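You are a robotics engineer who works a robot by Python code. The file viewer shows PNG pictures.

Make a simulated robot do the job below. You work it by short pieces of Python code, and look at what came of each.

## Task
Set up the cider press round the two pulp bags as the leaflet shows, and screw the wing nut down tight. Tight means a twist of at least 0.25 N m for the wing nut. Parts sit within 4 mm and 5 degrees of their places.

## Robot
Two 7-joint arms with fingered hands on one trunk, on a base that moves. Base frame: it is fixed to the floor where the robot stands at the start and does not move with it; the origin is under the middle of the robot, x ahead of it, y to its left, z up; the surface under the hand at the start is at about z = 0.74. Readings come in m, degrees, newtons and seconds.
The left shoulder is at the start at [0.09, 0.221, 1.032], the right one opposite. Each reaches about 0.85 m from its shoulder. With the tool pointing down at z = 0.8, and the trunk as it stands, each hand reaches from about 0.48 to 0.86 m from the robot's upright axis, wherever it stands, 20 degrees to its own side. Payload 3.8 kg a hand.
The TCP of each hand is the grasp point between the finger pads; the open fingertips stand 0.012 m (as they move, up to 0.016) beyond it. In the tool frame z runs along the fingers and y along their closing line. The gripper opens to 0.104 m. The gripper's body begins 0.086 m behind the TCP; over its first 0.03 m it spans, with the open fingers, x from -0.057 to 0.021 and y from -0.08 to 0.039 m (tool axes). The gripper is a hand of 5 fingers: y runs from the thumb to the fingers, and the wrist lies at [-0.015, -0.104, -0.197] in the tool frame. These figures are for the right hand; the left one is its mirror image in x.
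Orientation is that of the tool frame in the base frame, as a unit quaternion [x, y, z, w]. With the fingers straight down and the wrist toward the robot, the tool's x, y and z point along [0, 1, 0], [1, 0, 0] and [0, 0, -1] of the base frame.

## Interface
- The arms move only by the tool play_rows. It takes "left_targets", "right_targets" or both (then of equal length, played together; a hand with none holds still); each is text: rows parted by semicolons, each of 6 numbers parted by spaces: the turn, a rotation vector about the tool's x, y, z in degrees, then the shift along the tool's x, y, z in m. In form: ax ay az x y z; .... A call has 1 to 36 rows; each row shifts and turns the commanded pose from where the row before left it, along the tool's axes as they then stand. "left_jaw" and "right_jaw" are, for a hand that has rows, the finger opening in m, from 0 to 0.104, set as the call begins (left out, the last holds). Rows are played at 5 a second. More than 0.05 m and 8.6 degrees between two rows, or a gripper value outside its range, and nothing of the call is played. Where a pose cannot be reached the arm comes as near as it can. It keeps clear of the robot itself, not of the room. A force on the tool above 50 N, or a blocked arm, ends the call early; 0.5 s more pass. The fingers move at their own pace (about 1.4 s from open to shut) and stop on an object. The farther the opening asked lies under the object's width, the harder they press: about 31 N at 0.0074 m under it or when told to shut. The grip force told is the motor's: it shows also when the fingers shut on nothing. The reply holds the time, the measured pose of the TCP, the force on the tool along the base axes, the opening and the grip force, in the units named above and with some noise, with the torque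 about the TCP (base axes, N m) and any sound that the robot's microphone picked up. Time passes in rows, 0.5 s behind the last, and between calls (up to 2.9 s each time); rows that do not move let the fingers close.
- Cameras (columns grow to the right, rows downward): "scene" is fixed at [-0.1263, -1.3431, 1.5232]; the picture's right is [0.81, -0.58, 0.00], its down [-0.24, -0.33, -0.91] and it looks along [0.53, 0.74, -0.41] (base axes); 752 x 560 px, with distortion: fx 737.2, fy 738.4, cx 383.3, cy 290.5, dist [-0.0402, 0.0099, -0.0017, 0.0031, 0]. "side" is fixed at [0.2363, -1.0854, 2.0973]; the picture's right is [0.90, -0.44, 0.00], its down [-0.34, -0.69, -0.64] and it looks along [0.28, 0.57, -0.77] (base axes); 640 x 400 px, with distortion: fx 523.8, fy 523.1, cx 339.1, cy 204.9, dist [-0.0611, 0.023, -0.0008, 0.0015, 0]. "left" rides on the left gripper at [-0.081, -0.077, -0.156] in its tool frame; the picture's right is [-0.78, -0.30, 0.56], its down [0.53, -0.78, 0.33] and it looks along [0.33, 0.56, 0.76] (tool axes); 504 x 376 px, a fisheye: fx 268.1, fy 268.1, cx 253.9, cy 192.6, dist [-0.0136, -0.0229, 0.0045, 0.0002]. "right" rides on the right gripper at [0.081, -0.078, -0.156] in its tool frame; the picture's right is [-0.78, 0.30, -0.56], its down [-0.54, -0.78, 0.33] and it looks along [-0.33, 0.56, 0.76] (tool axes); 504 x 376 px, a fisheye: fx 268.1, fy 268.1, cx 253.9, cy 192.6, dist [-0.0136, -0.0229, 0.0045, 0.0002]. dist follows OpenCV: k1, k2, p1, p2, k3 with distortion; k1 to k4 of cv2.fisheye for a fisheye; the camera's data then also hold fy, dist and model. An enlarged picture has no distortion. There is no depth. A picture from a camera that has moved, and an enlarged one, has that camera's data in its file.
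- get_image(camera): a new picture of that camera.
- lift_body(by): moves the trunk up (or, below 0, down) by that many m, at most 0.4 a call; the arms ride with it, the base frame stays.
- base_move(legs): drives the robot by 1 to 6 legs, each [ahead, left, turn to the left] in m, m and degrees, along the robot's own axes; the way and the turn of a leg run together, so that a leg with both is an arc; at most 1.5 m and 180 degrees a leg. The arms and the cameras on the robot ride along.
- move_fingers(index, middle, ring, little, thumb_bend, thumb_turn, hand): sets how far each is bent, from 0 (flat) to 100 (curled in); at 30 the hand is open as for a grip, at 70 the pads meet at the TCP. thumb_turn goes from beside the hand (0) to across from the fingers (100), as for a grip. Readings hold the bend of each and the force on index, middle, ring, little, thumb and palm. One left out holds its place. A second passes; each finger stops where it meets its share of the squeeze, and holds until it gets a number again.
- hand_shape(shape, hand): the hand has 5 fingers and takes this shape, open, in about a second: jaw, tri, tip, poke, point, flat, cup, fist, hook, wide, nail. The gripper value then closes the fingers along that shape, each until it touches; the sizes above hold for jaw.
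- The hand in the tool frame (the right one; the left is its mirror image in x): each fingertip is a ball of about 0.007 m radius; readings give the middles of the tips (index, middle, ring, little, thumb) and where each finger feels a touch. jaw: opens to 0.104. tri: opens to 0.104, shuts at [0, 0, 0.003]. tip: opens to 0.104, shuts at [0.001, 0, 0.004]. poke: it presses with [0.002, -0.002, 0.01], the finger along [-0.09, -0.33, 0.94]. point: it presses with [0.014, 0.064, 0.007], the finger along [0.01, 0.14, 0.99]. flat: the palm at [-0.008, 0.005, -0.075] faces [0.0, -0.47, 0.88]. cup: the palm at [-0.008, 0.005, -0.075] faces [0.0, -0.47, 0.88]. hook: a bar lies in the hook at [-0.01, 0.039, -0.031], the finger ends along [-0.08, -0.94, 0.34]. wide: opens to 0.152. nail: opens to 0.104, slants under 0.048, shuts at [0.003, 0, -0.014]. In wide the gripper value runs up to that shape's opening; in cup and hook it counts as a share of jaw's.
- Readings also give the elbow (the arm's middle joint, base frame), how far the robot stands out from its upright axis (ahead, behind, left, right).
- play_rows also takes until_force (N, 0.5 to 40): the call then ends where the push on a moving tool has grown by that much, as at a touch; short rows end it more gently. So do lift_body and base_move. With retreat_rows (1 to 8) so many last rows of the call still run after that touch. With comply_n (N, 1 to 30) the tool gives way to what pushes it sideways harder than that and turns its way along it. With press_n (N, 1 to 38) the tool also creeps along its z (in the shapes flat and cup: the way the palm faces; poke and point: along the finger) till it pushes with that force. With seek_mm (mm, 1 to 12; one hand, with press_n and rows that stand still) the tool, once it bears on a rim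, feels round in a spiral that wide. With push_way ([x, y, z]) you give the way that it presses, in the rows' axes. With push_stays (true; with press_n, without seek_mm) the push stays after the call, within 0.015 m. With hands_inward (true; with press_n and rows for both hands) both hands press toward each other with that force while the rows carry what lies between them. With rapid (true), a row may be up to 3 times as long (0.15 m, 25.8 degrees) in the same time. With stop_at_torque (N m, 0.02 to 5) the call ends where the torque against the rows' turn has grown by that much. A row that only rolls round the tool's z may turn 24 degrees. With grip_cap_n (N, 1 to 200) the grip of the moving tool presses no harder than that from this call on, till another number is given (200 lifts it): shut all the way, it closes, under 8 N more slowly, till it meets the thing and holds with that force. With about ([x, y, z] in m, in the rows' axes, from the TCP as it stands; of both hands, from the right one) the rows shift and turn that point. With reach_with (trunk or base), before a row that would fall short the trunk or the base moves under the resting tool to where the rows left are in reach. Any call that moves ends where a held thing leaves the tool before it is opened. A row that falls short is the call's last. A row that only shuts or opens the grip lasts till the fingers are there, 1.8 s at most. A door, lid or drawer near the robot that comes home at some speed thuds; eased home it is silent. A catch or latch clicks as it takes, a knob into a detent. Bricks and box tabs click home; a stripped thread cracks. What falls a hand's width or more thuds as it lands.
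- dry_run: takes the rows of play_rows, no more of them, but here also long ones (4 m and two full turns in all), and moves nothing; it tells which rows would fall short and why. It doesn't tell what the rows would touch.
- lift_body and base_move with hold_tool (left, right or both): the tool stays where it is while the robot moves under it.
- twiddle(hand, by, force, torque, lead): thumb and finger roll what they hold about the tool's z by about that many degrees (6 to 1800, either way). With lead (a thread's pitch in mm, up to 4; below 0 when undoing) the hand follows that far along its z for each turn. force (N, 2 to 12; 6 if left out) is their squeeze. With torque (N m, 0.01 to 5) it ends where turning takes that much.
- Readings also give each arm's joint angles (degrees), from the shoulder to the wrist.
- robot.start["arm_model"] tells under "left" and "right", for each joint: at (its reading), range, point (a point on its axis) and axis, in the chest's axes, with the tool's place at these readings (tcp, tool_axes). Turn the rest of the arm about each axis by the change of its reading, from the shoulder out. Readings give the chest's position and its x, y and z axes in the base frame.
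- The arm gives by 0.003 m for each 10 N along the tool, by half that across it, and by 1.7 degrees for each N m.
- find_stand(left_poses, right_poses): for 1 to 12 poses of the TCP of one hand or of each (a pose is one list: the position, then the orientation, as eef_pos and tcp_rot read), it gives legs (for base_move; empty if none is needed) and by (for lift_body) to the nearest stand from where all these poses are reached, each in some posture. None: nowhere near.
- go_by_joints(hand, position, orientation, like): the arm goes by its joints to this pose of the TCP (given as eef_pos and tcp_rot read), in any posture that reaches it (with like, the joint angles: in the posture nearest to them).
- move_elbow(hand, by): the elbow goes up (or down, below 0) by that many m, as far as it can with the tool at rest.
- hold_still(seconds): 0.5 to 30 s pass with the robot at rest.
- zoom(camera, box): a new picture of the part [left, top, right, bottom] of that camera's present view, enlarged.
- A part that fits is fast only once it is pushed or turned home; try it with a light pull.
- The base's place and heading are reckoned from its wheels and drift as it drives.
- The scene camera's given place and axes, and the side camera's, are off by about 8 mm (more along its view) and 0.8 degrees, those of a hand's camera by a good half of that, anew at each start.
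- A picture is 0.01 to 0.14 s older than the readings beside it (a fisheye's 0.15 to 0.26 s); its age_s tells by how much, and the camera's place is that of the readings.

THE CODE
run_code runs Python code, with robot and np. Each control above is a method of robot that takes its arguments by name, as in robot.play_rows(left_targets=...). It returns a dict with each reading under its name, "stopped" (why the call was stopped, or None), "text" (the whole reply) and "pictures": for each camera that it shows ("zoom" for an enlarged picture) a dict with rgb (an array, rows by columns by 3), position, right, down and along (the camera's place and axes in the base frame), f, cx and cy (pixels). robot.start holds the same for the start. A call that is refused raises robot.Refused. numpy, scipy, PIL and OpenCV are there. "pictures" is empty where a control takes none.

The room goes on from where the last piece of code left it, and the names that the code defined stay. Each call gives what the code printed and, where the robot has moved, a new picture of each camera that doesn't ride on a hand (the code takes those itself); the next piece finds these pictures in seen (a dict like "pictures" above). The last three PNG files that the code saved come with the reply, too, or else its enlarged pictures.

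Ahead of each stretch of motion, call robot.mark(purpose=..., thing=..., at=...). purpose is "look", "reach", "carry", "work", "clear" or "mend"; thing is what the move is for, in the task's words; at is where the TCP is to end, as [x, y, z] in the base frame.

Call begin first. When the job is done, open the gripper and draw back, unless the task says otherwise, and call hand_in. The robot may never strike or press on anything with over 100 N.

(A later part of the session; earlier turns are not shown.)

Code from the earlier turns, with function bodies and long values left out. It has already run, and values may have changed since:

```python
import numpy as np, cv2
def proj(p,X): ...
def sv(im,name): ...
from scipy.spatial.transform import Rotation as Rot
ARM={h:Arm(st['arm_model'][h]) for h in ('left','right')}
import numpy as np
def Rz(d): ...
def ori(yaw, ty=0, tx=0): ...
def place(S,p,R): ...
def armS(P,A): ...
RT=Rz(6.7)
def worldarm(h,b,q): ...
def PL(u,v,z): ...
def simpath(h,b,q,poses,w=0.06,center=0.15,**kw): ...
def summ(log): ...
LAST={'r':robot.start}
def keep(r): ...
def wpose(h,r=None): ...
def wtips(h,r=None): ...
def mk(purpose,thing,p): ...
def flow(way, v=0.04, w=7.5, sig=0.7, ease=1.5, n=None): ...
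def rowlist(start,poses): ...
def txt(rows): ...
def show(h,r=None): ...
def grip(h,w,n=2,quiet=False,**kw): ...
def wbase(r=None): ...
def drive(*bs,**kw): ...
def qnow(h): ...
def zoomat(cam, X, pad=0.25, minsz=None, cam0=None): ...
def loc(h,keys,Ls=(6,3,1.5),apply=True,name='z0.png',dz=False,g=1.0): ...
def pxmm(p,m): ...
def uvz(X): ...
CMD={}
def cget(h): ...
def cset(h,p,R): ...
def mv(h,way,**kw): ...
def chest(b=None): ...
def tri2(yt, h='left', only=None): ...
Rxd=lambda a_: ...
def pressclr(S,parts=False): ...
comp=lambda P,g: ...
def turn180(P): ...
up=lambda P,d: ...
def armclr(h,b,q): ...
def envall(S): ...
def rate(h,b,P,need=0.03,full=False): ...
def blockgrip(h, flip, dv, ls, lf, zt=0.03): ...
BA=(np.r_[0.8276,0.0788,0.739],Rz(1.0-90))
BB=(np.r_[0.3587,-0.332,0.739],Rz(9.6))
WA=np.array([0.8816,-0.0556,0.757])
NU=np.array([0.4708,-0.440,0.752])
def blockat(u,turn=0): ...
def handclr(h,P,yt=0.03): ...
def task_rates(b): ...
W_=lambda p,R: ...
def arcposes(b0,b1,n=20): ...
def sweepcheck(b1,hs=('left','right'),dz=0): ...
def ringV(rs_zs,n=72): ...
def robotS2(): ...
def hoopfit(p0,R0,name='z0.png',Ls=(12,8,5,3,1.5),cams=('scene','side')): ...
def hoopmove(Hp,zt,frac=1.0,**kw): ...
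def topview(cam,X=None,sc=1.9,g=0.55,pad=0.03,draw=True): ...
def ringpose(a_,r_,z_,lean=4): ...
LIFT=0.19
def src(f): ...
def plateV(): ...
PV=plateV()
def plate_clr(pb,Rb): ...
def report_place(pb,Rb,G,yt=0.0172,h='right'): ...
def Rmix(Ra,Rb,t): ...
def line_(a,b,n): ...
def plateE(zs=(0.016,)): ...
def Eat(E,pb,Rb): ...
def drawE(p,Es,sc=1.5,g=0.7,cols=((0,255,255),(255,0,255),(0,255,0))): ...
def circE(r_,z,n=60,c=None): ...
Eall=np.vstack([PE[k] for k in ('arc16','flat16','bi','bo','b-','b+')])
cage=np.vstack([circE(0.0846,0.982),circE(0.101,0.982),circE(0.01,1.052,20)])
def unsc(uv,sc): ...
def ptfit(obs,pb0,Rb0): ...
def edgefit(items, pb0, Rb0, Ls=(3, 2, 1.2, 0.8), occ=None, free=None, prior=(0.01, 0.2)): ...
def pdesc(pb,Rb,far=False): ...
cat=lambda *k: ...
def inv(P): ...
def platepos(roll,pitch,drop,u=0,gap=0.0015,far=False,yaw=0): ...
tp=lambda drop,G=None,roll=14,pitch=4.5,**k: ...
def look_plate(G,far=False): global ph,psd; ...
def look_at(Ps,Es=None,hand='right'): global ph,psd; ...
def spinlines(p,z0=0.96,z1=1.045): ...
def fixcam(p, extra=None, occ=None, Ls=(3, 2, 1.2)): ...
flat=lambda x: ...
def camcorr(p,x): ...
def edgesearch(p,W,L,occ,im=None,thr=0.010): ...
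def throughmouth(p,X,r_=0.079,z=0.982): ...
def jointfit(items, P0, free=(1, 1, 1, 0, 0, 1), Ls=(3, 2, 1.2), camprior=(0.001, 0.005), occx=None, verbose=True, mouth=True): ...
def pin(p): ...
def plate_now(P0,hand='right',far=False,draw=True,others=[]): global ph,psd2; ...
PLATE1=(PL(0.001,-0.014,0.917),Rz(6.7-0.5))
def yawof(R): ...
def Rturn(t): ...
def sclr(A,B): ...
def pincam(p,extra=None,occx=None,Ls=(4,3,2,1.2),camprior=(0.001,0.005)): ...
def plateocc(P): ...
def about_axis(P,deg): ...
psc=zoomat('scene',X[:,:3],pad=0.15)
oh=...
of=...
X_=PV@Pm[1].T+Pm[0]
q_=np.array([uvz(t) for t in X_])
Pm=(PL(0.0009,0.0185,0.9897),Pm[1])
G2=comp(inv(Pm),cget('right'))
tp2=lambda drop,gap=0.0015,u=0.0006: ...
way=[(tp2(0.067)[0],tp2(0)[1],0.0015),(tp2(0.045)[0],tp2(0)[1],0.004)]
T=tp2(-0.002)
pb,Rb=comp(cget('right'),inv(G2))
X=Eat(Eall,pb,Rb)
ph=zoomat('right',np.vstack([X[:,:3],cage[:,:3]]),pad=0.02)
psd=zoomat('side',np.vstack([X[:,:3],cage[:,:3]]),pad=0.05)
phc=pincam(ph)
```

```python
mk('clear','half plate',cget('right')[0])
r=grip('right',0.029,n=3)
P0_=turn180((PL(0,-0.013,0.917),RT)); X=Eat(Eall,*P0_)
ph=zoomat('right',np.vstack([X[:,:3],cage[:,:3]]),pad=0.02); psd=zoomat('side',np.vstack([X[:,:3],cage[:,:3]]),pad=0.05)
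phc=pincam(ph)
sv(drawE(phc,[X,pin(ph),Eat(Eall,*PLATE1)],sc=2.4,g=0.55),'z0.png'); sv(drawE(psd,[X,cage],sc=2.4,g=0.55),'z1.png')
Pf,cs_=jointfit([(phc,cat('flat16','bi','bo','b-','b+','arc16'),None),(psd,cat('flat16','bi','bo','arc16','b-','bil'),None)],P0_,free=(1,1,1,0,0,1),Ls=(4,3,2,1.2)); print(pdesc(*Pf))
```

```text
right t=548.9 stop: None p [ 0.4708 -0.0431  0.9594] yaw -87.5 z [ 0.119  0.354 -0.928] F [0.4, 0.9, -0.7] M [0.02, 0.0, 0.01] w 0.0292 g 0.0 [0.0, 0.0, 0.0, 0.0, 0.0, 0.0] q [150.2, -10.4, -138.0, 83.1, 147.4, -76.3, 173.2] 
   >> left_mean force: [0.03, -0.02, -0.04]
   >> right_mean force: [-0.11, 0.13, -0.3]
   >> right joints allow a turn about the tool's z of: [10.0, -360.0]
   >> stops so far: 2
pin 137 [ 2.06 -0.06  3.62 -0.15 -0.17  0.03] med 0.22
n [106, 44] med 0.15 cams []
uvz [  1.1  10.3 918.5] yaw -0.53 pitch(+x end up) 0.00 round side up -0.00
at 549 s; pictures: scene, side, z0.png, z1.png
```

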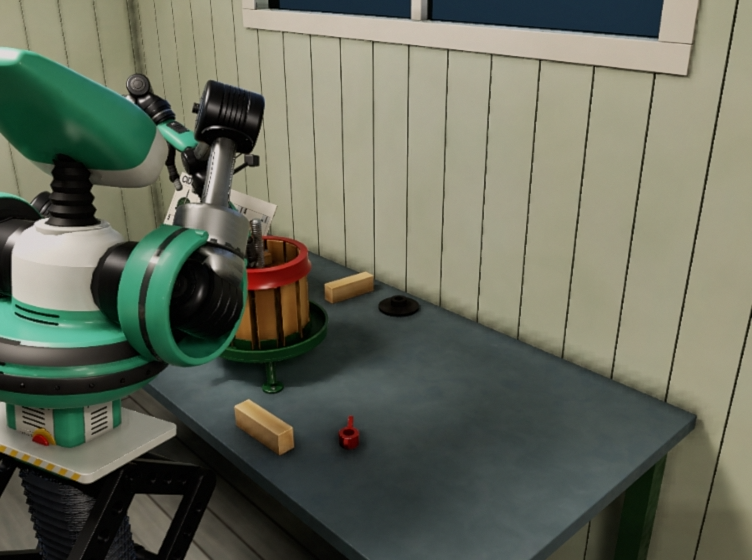

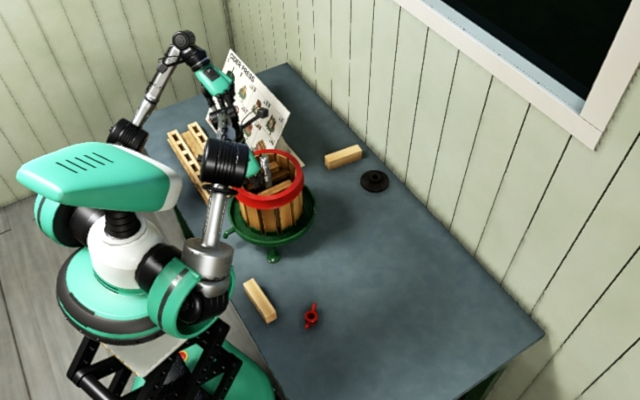

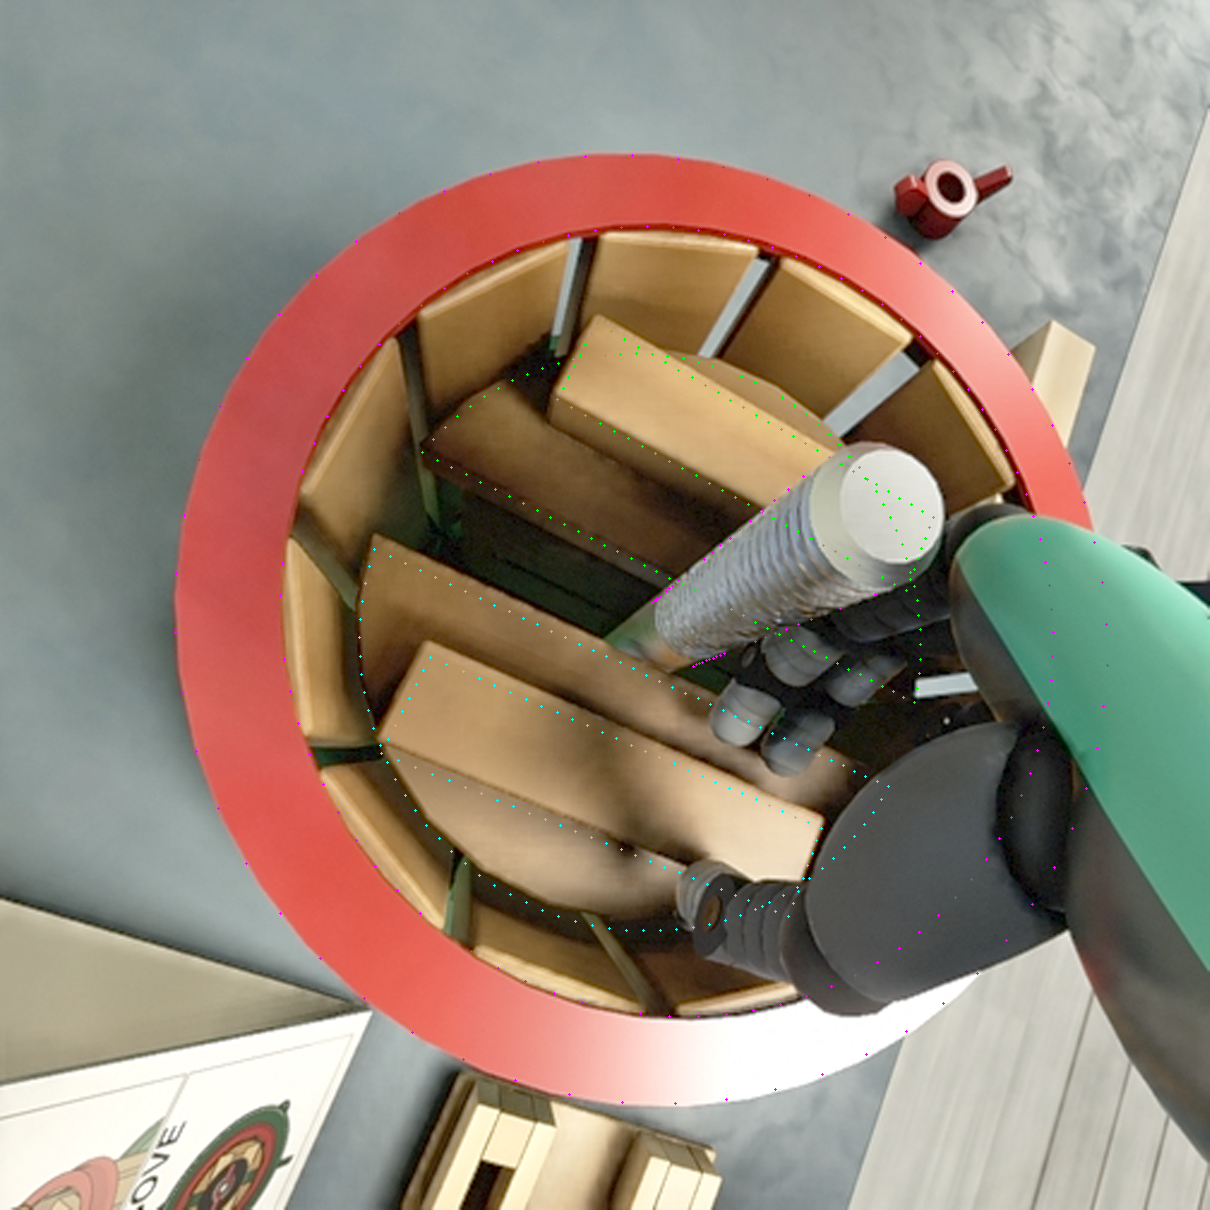

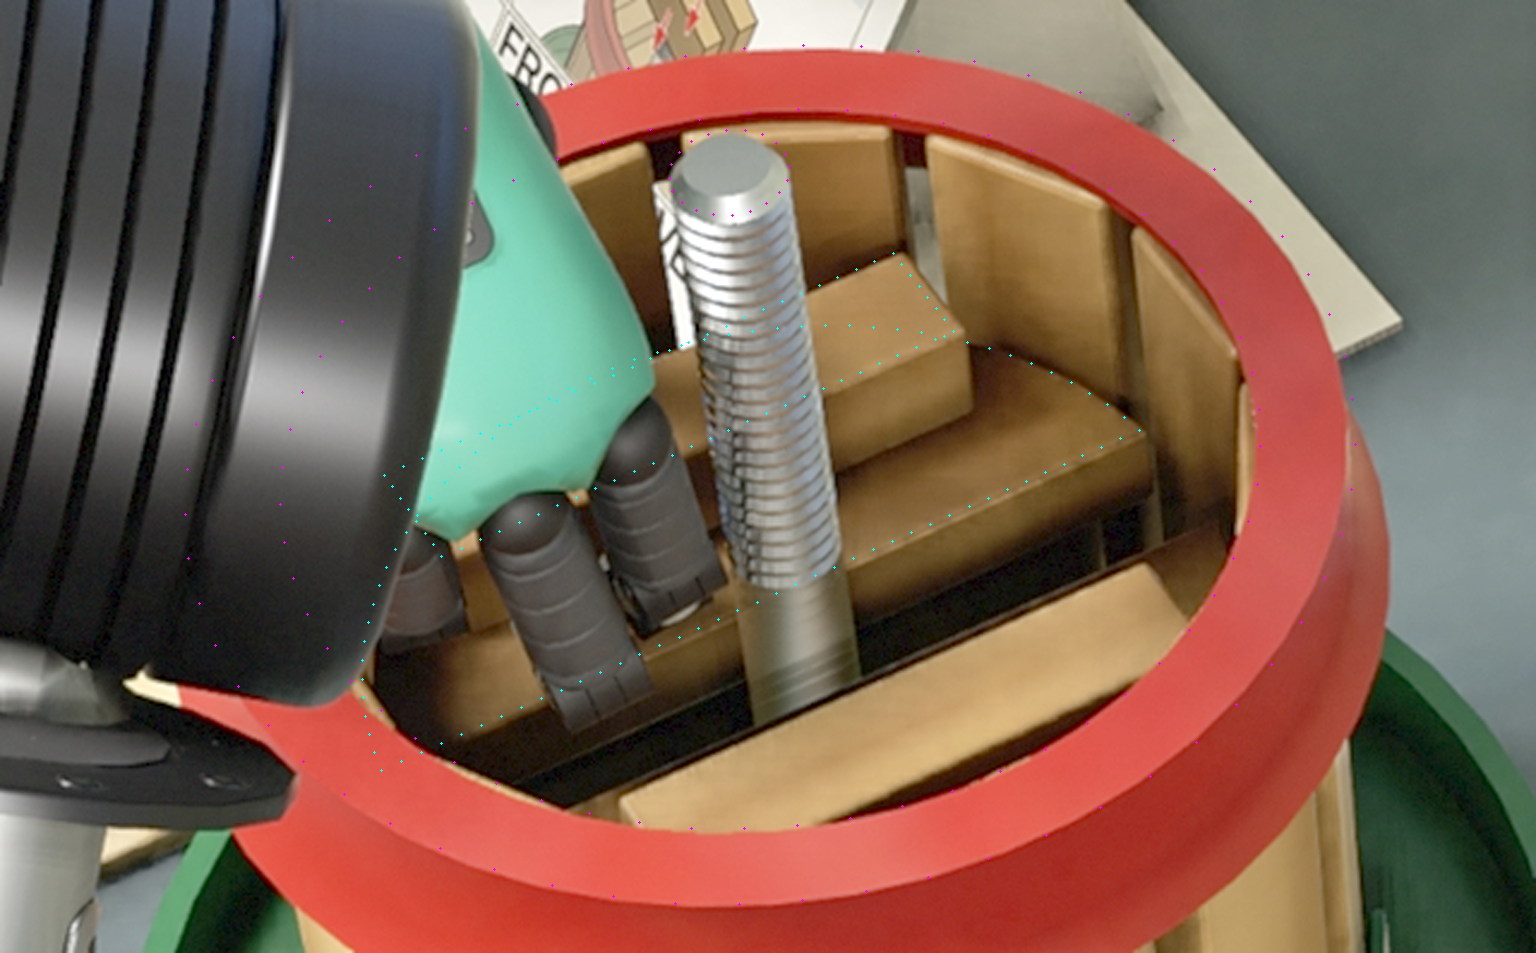

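```python
PLATE2=turn180((PL(-0.001,-0.0122,0.917),Rz(6.7-0.5)))
print(BB[0],np.degrees(np.arctan2(BB[1][1,0],BB[1][0,0])),BA[0],np.degrees(np.arctan2(BA[1][1,0],BA[1][0,0])),WA,NU)
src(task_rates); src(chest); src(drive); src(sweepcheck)
def blockat(u,turn=0,z=0.955,v=0): return PL(u,v,z),Rz(6.7+turn)
b=np.r_[wbase(),LIFT]; print(b)
for flip in (0,1):
  for lf in (-12,0,12):
    for ls in (10,22):
        g=blockgrip('left',flip,0.035,ls,lf); P=comp(BB,g); o=[]
        for u_ in (-0.029,0.029):
            for turn in (0,180):
                Q=comp(blockat(u_,turn),g); c_=pressclr(place(tri2(0.025,'left'),*Q)); o.append('u%+d yaw%4d r%3d c%3d'%(u_*1e3,yawof(Q[1]),rate('left',b,Q),min(c_.values())*1e3))
        print(flip,lf,ls,'pick yaw %d r %d |'%(yawof(P[1]),rate('left',b,P)),' | '.join(o))
```

```text
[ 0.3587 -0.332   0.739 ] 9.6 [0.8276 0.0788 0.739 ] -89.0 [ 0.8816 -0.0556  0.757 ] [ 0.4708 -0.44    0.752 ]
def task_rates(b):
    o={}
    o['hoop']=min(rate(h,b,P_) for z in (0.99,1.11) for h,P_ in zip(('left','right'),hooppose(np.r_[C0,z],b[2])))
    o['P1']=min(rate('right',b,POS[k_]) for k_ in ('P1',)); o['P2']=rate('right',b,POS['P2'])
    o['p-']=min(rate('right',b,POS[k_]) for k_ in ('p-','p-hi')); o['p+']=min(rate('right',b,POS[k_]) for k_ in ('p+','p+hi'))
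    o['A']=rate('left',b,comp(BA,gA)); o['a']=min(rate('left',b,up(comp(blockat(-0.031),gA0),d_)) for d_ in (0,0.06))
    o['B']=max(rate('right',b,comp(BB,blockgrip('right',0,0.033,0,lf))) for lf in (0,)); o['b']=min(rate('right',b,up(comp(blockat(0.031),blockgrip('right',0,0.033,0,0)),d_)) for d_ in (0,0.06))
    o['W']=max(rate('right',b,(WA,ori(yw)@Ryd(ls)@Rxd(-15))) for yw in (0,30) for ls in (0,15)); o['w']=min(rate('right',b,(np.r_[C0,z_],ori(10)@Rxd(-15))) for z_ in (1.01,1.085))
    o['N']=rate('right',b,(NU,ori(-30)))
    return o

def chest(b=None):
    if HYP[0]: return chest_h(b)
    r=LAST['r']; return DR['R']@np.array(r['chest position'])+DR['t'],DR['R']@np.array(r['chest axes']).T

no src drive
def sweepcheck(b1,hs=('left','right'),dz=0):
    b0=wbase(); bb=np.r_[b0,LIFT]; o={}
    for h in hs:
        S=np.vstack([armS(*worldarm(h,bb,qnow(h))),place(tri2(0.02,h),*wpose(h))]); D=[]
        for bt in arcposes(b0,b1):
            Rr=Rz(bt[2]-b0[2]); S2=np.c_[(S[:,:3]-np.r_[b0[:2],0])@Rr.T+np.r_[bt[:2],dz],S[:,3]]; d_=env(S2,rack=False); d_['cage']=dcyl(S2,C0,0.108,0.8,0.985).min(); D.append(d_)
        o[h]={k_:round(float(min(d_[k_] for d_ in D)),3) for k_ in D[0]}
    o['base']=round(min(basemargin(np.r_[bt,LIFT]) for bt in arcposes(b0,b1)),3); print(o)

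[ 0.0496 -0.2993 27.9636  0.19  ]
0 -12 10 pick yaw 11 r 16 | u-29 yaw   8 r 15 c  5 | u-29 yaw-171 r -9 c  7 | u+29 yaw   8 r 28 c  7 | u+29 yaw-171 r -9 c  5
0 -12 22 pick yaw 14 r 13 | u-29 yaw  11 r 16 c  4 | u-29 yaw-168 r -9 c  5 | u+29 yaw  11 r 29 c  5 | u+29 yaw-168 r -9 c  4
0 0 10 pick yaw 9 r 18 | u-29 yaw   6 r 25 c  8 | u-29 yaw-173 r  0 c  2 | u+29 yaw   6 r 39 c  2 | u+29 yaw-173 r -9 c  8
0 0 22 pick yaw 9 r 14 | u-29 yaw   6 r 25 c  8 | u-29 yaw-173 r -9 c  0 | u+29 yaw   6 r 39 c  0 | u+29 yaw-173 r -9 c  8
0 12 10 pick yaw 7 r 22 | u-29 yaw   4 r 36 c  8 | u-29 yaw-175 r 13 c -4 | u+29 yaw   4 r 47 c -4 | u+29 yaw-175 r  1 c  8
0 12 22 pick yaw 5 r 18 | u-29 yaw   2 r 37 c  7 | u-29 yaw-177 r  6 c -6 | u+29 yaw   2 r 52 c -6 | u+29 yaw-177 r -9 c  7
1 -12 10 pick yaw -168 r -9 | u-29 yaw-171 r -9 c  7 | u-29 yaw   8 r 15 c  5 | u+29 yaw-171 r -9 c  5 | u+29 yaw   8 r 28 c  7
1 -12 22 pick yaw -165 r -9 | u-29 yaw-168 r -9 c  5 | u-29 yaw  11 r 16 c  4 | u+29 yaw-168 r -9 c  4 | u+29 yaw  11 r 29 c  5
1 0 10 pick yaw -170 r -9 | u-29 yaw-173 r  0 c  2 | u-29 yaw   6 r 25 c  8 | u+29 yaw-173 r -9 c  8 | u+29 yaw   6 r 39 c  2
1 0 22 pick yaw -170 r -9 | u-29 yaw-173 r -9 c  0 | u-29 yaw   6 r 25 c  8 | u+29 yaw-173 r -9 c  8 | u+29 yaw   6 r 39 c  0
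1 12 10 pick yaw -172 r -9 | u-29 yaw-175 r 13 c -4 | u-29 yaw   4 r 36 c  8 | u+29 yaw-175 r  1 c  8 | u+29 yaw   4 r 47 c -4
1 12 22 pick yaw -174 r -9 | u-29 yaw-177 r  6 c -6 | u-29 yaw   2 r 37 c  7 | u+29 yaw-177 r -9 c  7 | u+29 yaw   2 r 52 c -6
at 549 s; pictures: none, as the robot has not moved
```

```python
gB=blockgrip('left',0,0.035,12,12); pickB=comp(BB,gB); placeB=comp(blockat(-0.029),gB)
sl=cget('left'); sr=cget('right'); print(np.round(sl[0],3),yawof(sl[1]),np.round(pickB[0],3),np.round(placeB[0],3))
def armfull(h,P,q,yt=0.025,b=None): return np.vstack([place(tri2(yt,h),*P),armS(*worldarm(h,np.r_[wbase(),LIFT] if b is None else b,q))])
wl=[(np.array([0.36,0.0,1.10]),Rmix(sl[1],pickB[1],0.35)),(np.array([0.33,-0.17,1.02]),Rmix(sl[1],pickB[1],0.75)),up(pickB,0.09)]
pl_=flow([sl]+wl+[pickB],v=0.04); logl=simpath('left',wbase(),qnow('left'),pl_); print(len(pl_),summ(logl),[round(handclr('left',P),3) for P in pl_[:-3]])
Lp=armfull('left',pickB,logl[-1][4]); Lh=armfull('left',pl_[-5],logl[-5][4]); print('left elbow',np.round(logl[-1][5],3))
for tgt,yw in (((0.80,-0.15,1.0),10),((0.78,-0.3,1.0),10),((0.72,-0.42,1.02),0),((0.65,-0.52,1.02),0),((0.6,-0.6,1.02),0)):
    wr=[(sr[0]+RT@[0,-0.001,0.015],sr[1]),(sr[0]+RT@[-0.003,0.002,0.07],sr[1]),(sr[0]+RT@[0.0,0.0,0.135],sr[1]),(np.array(tgt),ori(yw))]
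    pr_=flow([sr]+wr,v=0.04); logr=simpath('right',wbase(),qnow('right'),pr_); Rr_=armfull('right',pr_[-1],logr[-1][4])
    print(tgt,summ(logr),'elbow',np.round(logr[-1][5],2),'gap to left',round(sclr(Lp,Rr_),3),round(sclr(Lh,Rr_),3))
```

```text
[0.443 0.108 1.09 ] -65.08567834183842 [ 0.354 -0.297  0.773] [ 0.471 -0.045  0.989]
18 err 0.000 marg 6 clear rack 0.077 @15/18 end [ 74.  12. -97. 122.  35. -84.  96.] [np.float64(0.098), np.float64(0.094), np.float64(0.093), np.float64(0.092), np.float64(0.084), np.float64(0.069), np.float64(0.054), np.float64(0.045), np.float64(0.04), np.float64(0.042), np.float64(0.045), np.float64(0.04), np.float64(0.049), np.float64(0.063), np.float64(0.067)]
left elbow [0.219 0.075 0.974]
(0.8, -0.15, 1.0) err 0.000 marg 1 clear spindle 0.120 @0/19 end [ 116.   28. -103.   58.   76.  -68.   52.] elbow [ 0.5  -0.44  1.17] gap to left 0.115 0.066
(0.78, -0.3, 1.0) err 0.000 marg 1 clear spindle 0.120 @0/19 end [ 122.   57. -105.   86.   74.  -69.   50.] elbow [ 0.47 -0.59  1.17] gap to left 0.121 0.081
(0.72, -0.42, 1.02) err 0.000 marg 1 clear spindle 0.120 @0/18 end [ 132.   79. -107.  106.   70.  -80.   54.] elbow [ 0.41 -0.68  1.14] gap to left 0.121 0.081
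(0.65, -0.52, 1.02) err 0.000 marg 1 clear spindle 0.121 @0/18 end [ 134.  103. -100.  121.   69.  -87.   42.] elbow [ 0.32 -0.74  1.08] gap to left 0.121 0.081
(0.6, -0.6, 1.02) err 0.000 marg 1 clear spindle 0.120 @0/20 end [131. 119. -89. 125.  74. -89.  29.] elbow [ 0.25 -0.75  1.05] gap to left 0.121 0.081
at 549 s; pictures: scene, side
```

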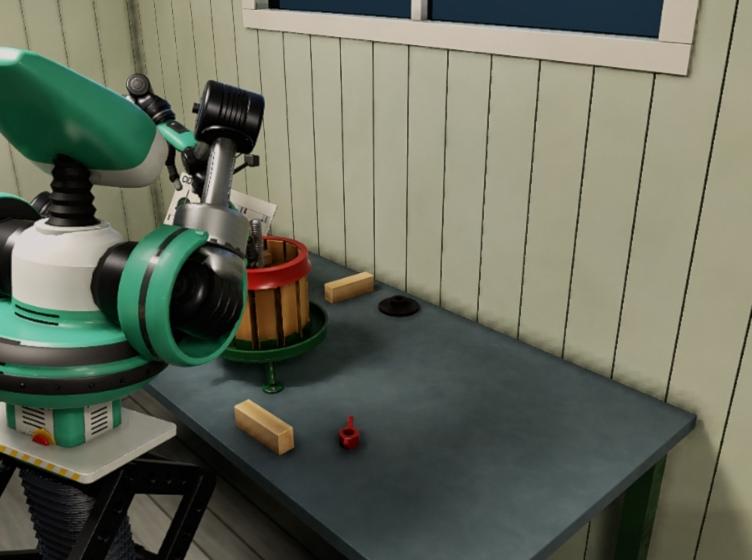

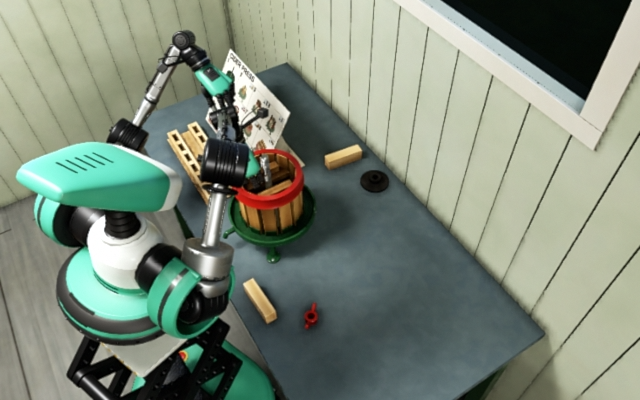

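```python
Wwait=(np.array([0.80,-0.13,0.97]),ori(15)@Rxd(-15))
wr=[(sr[0]+RT@[0,-0.0005,0.012],sr[1],0.006),(sr[0]+RT@[-0.002,0.001,0.055],sr[1],0.02),(sr[0]+RT@[0.0,0.0,0.125],sr[1]),(np.array([0.58,-0.09,1.115]),Rmix(sr[1],Wwait[1],0.35)),(np.array([0.73,-0.12,1.04]),Rmix(sr[1],Wwait[1],0.8)),Wwait]
pr_=flow([sr]+wr,v=0.04); logr=simpath('right',wbase(),qnow('right'),pr_); print(len(pr_),summ(logr))
print([round(min(pressclr(place(tri2(0.0215,'right'),*P)).values())*1e3) for P in pr_])
wl=[(np.array([0.35,0.0,1.09]),Rmix(sl[1],pickB[1],0.35)),(np.array([0.315,-0.17,1.01]),Rmix(sl[1],pickB[1],0.75)),up(pickB,0.09)]
pl_=flow([sl]+wl,v=0.04); logl=simpath('left',wbase(),qnow('left'),pl_); print(len(pl_),summ(logl),min(handclr('left',P) for P in pl_))
for delay in (10,13,16):
    n=max(len(pr_),delay+len(pl_)); g_=[]
    for i in range(n):
        ir=min(i,len(pr_)-1); il=min(max(i-delay,0),len(pl_)-1)
        g_.append(round(sclr(armfull('left',pl_[il],logl[il][4]),armfull('right',pr_[ir],logr[ir][4])),3))
    print(delay,n,g_[delay-2:])
def play2(pl,pr,jl=None,jr=None,dry=False,**kw):
    sl,sr=cget('left'),cget('right'); n=max(len(pl),len(pr)); pl=list(pl)+[pl[-1] if pl else sl]*(n-len(pl)); pr=list(pr)+[pr[-1] if pr else sr]*(n-len(pr))
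    rl,rr=rowlist(sl,pl),rowlist(sr,pr); assert n<=36
    if dry: return [l for l in robot.dry_run(left_targets=txt(rl),right_targets=txt(rr))['text'].split('\n') if 'fingertips' not in l]
    a=dict(left_targets=txt(rl),right_targets=txt(rr))
    if jl is not None: a['left_jaw']=jl
    if jr is not None: a['right_jaw']=jr
    r=keep(robot.play_rows(**a,**kw))
    if r['stopped'] or 'short' in r['text']: CMD['left']=CMD['right']=None
    else: cset('left',*pl[-1][:2]); cset('right',*pr[-1][:2])
    show('left',r); show('right',r); return r
print(play2([sl]*14+pl_,pr_,dry=True))
```

```text
22 err 0.000 marg 0 clear spindle 0.111 @0/22 end [ 116.   34. -110.   75.   57.  -55.   70.]
[5, 5, 5, 6, 6, 5, 12, 21, 28, 46, 63, 74, 84, 94, 88, 85, 90, 97, 107, 121, 117, 109]
15 err 0.000 marg 3 clear rack 0.075 @14/15 end [ 80.  10. -86. 127.  48. -93.  96.] 0.04315982611637084
10 25 [np.float64(0.09), np.float64(0.106), np.float64(0.124), np.float64(0.123), np.float64(0.116), np.float64(0.117), np.float64(0.125), np.float64(0.137), np.float64(0.153), np.float64(0.174), np.float64(0.195), np.float64(0.161), np.float64(0.129), np.float64(0.1), np.float64(0.077), np.float64(0.065), np.float64(0.063)]
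13 28 [np.float64(0.137), np.float64(0.14), np.float64(0.143), np.float64(0.136), np.float64(0.14), np.float64(0.153), np.float64(0.168), np.float64(0.184), np.float64(0.203), np.float64(0.224), np.float64(0.199), np.float64(0.161), np.float64(0.129), np.float64(0.1), np.float64(0.077), np.float64(0.065), np.float64(0.063)]
16 31 [np.float64(0.147), np.float64(0.148), np.float64(0.153), np.float64(0.164), np.float64(0.183), np.float64(0.207), np.float64(0.226), np.float64(0.234), np.float64(0.232), np.float64(0.232), np.float64(0.199), np.float64(0.161), np.float64(0.129), np.float64(0.1), np.float64(0.077), np.float64(0.065), np.float64(0.063)]
['every row is in reach']
at 549 s; pictures: scene, side
```

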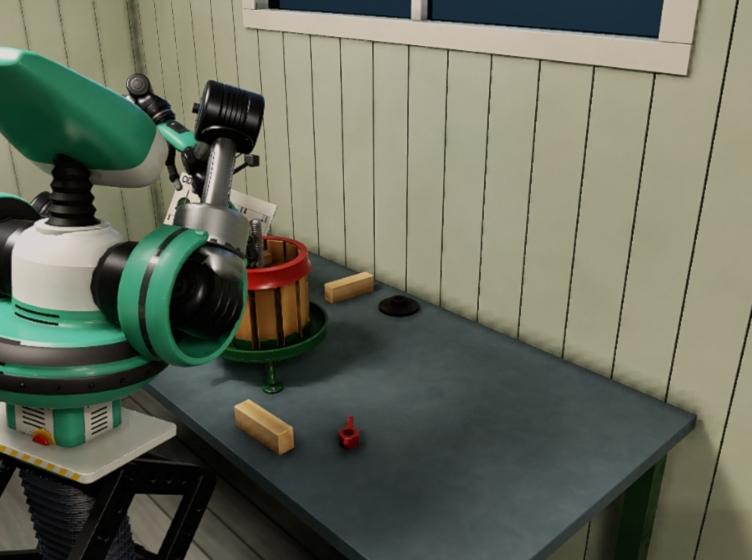

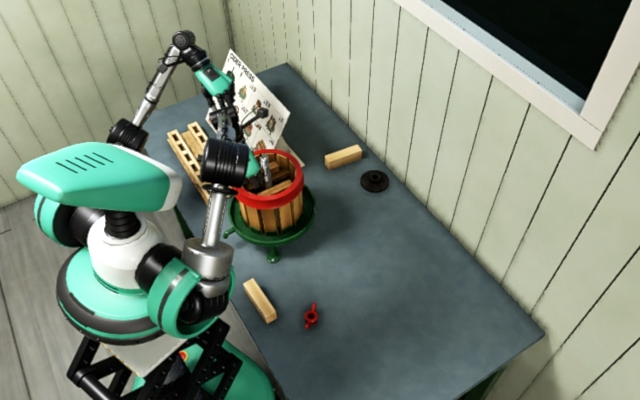

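```python
print(min(armclr('left',np.r_[wbase(),LIFT],l_[4])[1] for l_ in logl),min(armclr('right',np.r_[wbase(),LIFT],l_[4])[1] for l_ in logr))
mk('reach','block',pickB[0])
r=play2([sl]*14+pl_,pr_,jl=0.048)
x=loc('left',['B'],apply=False)
pp=robot.get_image(camera='left'); pq=robot.get_image(camera='right'); sv(cv2.resize(np.hstack([pp['pictures']['left']['rgb'],pq['pictures']['right']['rgb']]),None,fx=1.8,fy=1.8),'z2.png')
psd=zoomat('side',cage[:,:3],pad=0.05); sv(drawE(psd,[Eat(Eall,*PLATE1),cage,Eat(Eall,*PLATE2)],sc=2.4,g=0.55),'z1.png')
```

```text
0.09247681510572667 0.11056504664131811
left t=555.2 stop: None p [ 0.3509 -0.2964  0.8624] yaw 7.0 z [-0.174 -0.232 -0.957] F [0.1, -0.2, 0.0] M [0.02, -0.01, 0.02] w 0.0448 g 0.1 [0.0, 0.0, 0.1, 0.0, 0.1, 0.0] q [75.2, 8.7, -82.9, 127.3, 44.8, -97.3, 92.6] 
   >> left joints allow a turn about the tool's z of: [250.0, -80.0]
   >> right joints allow a turn about the tool's z of: [70.0, -80.0]
   >> stops so far: 2
right t=555.2 stop: None p [ 0.7986 -0.1298  0.9711] yaw 15.1 z [ 0.251  0.068 -0.966] F [-0.9, -0.6, -0.2] M [-0.02, -0.02, 0.02] w 0.0296 g 0.0 [0.0, 0.1, 0.0, 0.0, 0.0, 0.0] q [125.8, 30.2, -125.0, 76.0, 65.2, -48.8, 74.6] 
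   >> left joints allow a turn about the tool's z of: [250.0, -80.0]
   >> right joints allow a turn about the tool's z of: [70.0, -80.0]
   >> stops so far: 2
drift mm [-0.8  -3.51] deg 0.633 [] (67, 0.311269024574201, 0.9701492537313433)
at 555 s; pictures: scene, side, z0.png, z2.png, z1.png
```

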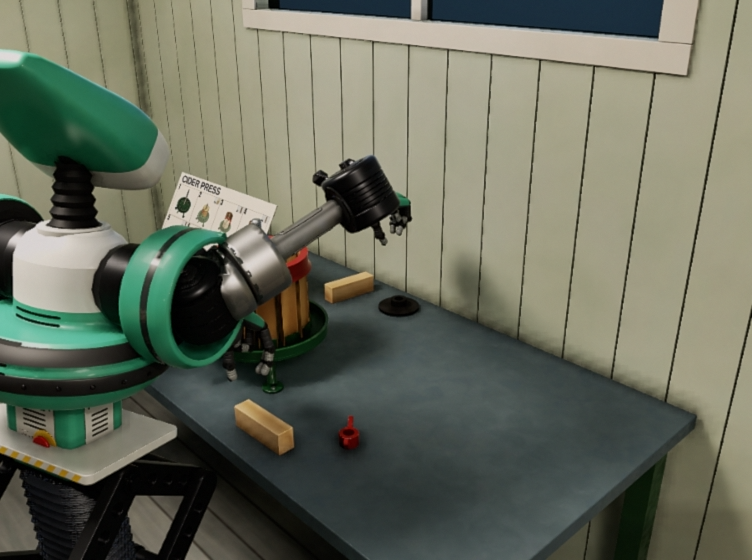

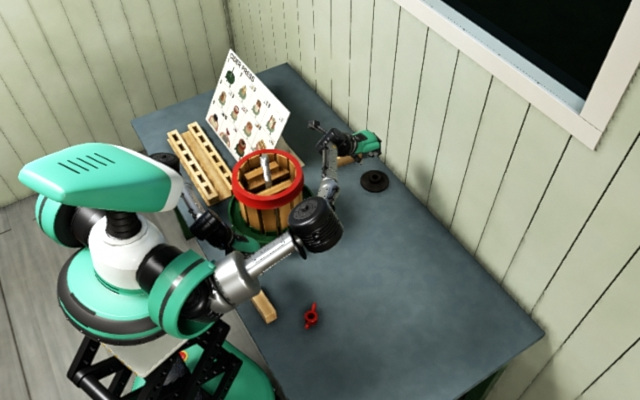

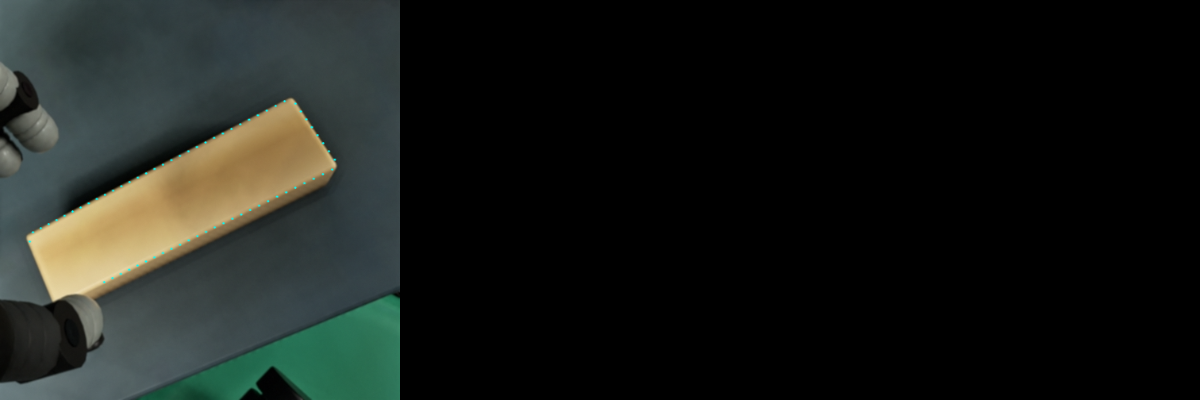

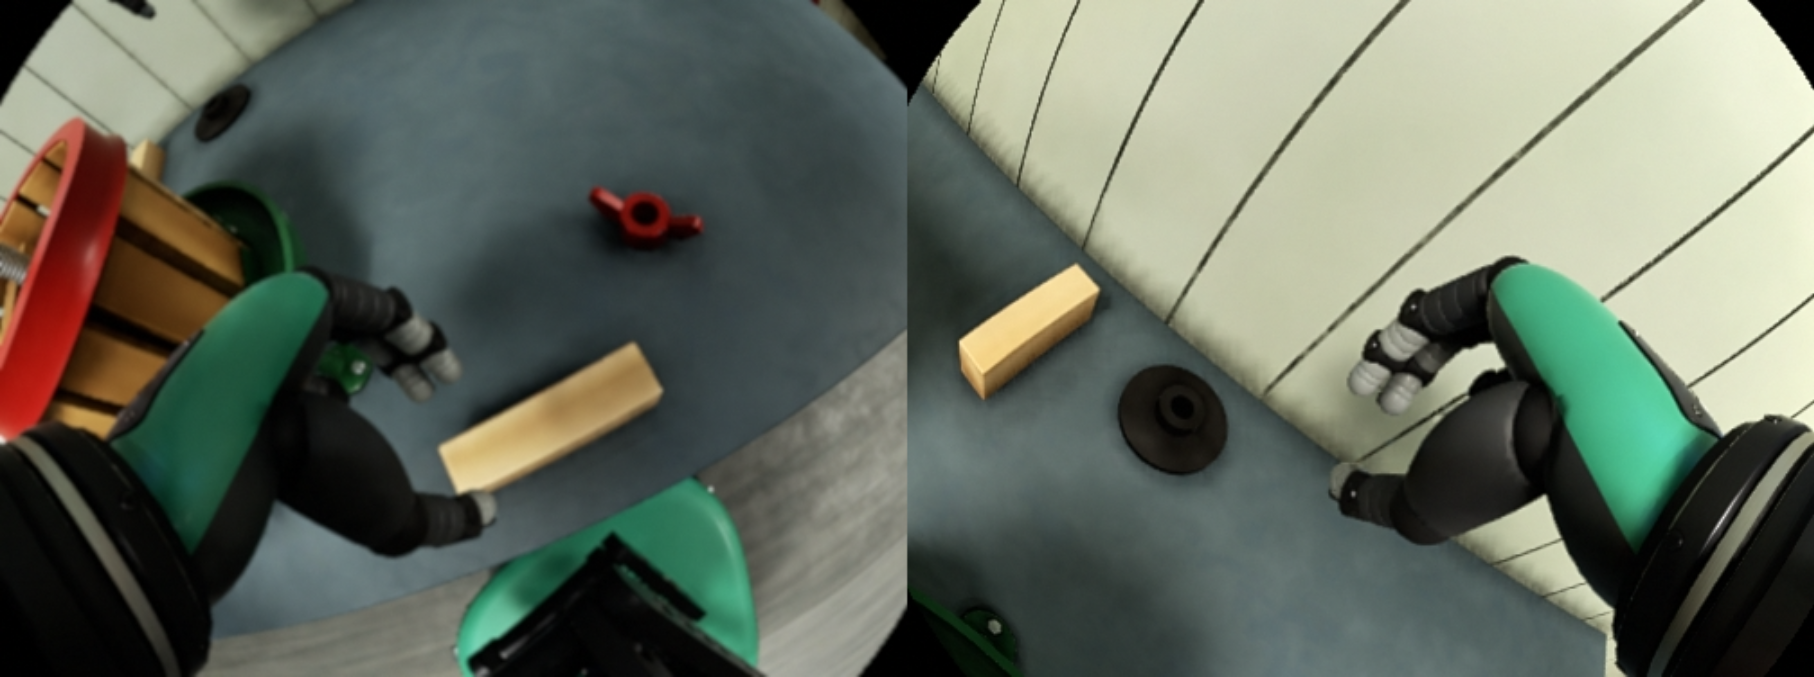

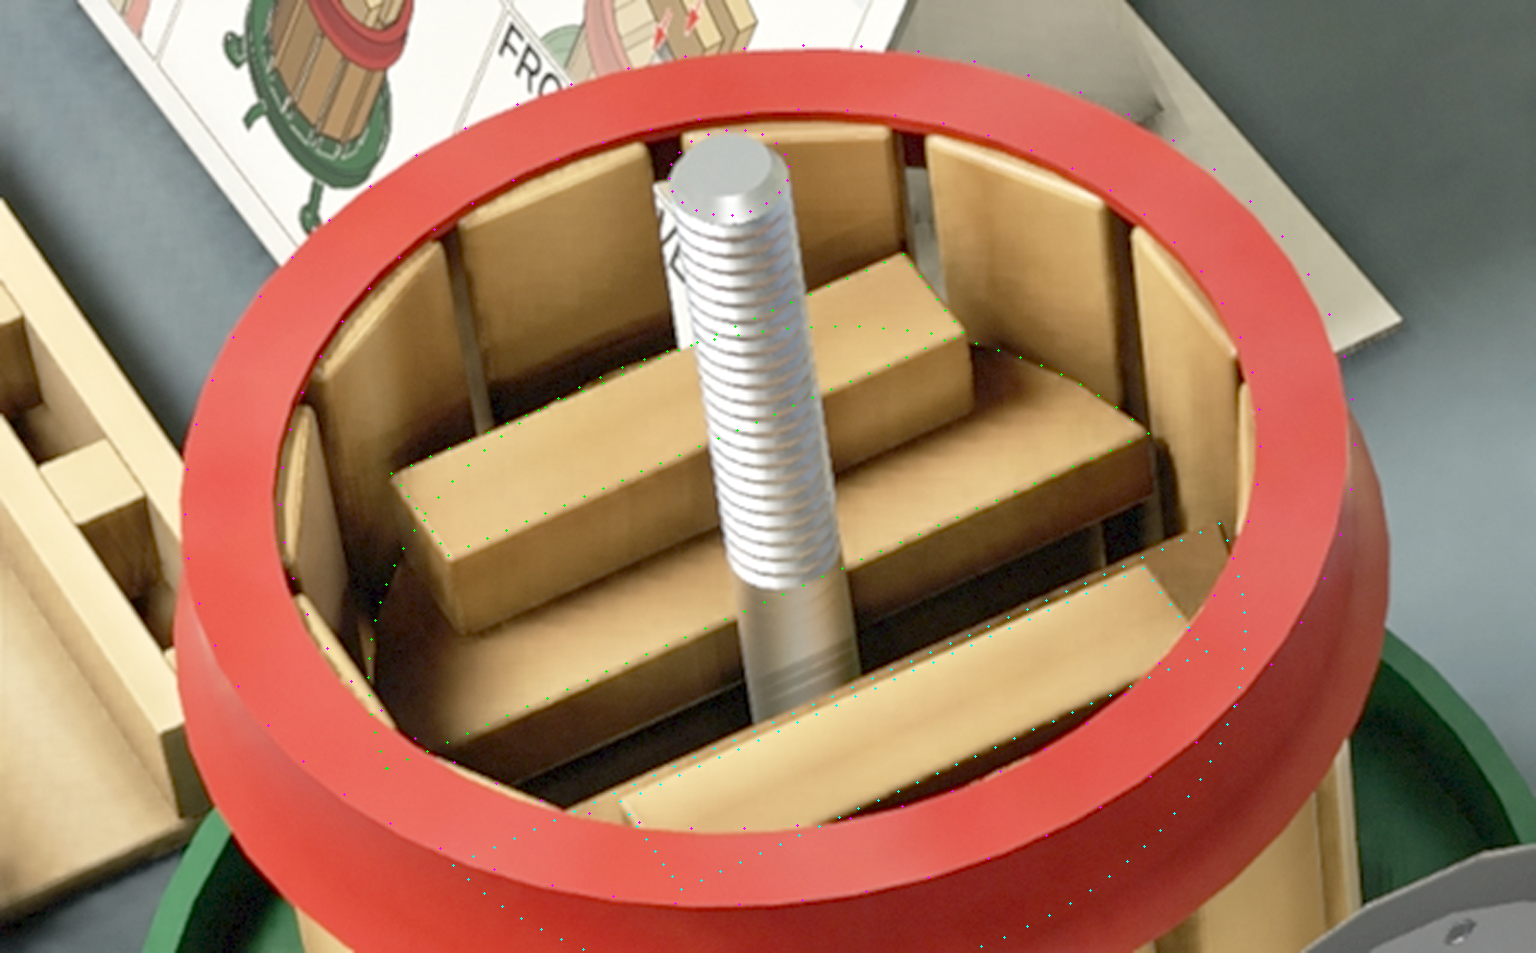

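```python
def blockE(L=0.129,W=0.033,H=0.042):
    E={}
    for z,nm in ((H,'t'),(0,'b')):
        for sx,k in ((-1,'x-'),(1,'x+')): E[nm+k]=line_((sx*W/2,-L/2+0.003,z),(sx*W/2,L/2-0.003,z),34)
        for sy,k in ((-1,'y-'),(1,'y+')): E[nm+k]=line_((-W/2+0.003,sy*L/2,z),(W/2-0.003,sy*L/2,z),10)
    for sx in (-1,1):
        for sy in (-1,1): E['v%+d%+d'%(sx,sy)]=line_((sx*W/2,sy*L/2,0.003),(sx*W/2,sy*L/2,H-0.003),12)
    return E
BE=blockE()
def visE(p,P,BE=BE,dims=(0.033,0.129,0.042)):
    c=P[1].T@(p['position']-P[0]); f={'x-':c[0]<-dims[0]/2,'x+':c[0]>dims[0]/2,'y-':c[1]<-dims[1]/2,'y+':c[1]>dims[1]/2,'t':c[2]>dims[2],'b':c[2]<0}; o=[]
    for k,E in BE.items():
        if k[0]=='v': v=f['x'+k[1]] or f['y'+k[3]]
        else: v=f[k[0]] or f[k[1:]]
        if v: o.append(E)
    return np.vstack(o)
X=Eat(np.vstack(list(BE.values())),*BB)[:,:3]
psc=zoomat('scene',np.vstack([X,wtips('left')[[0,1,4]]]),pad=0.1); ph=zoomat('left',X,pad=0.1)
im=drawE(psc,[Eat(visE(psc,BB),*BB)],sc=2)
for t in wtips('left')[[0,1,4]]:
    u=proj(psc,t[None])[0]; cv2.circle(im,(int(u[0]*2),int(u[1]*2)),int(7.3*2*pxmm(psc,t)),(255,0,255),1)
sv(im,'z0.png')
Pb,_=jointfit([(ph,visE(ph,BB),None)],BB,free=(1,1,0,0,0,1),Ls=(5,3,2,1.2),mouth=False); print(np.round((Pb[0]-BB[0])*1e3,1),np.degrees(np.arctan2(Pb[1][1,0],Pb[1][0,0])))
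sv(drawE(ph,[Eat(visE(ph,Pb),*Pb)],sc=2.4),'z1.png')
Pb2,_=jointfit([(psc,visE(psc,BB),None)],BB,free=(1,1,0,0,0,1),Ls=(3,2,1.2),mouth=False); print(np.round((Pb2[0]-BB[0])*1e3,1),np.degrees(np.arctan2(Pb2[1][1,0],Pb2[1][0,0])))
print(np.round((wpose('left')[0]-cget('left')[0])*1e3,1),np.degrees(Rot.from_matrix(wpose('left')[1]@cget('left')[1].T).as_rotvec()))
```

```text
n [125] med 0.24 cams []
[0.3 4.  0. ] 8.609523522993298
n [168] med 0.22 cams []
[-0.1  1.1  0. ] 8.76083451216495
[-2.7  0.1 -0.5] [ 0.1916  0.1601 -0.0731]
at 555 s; pictures: z0.png, z1.png
```

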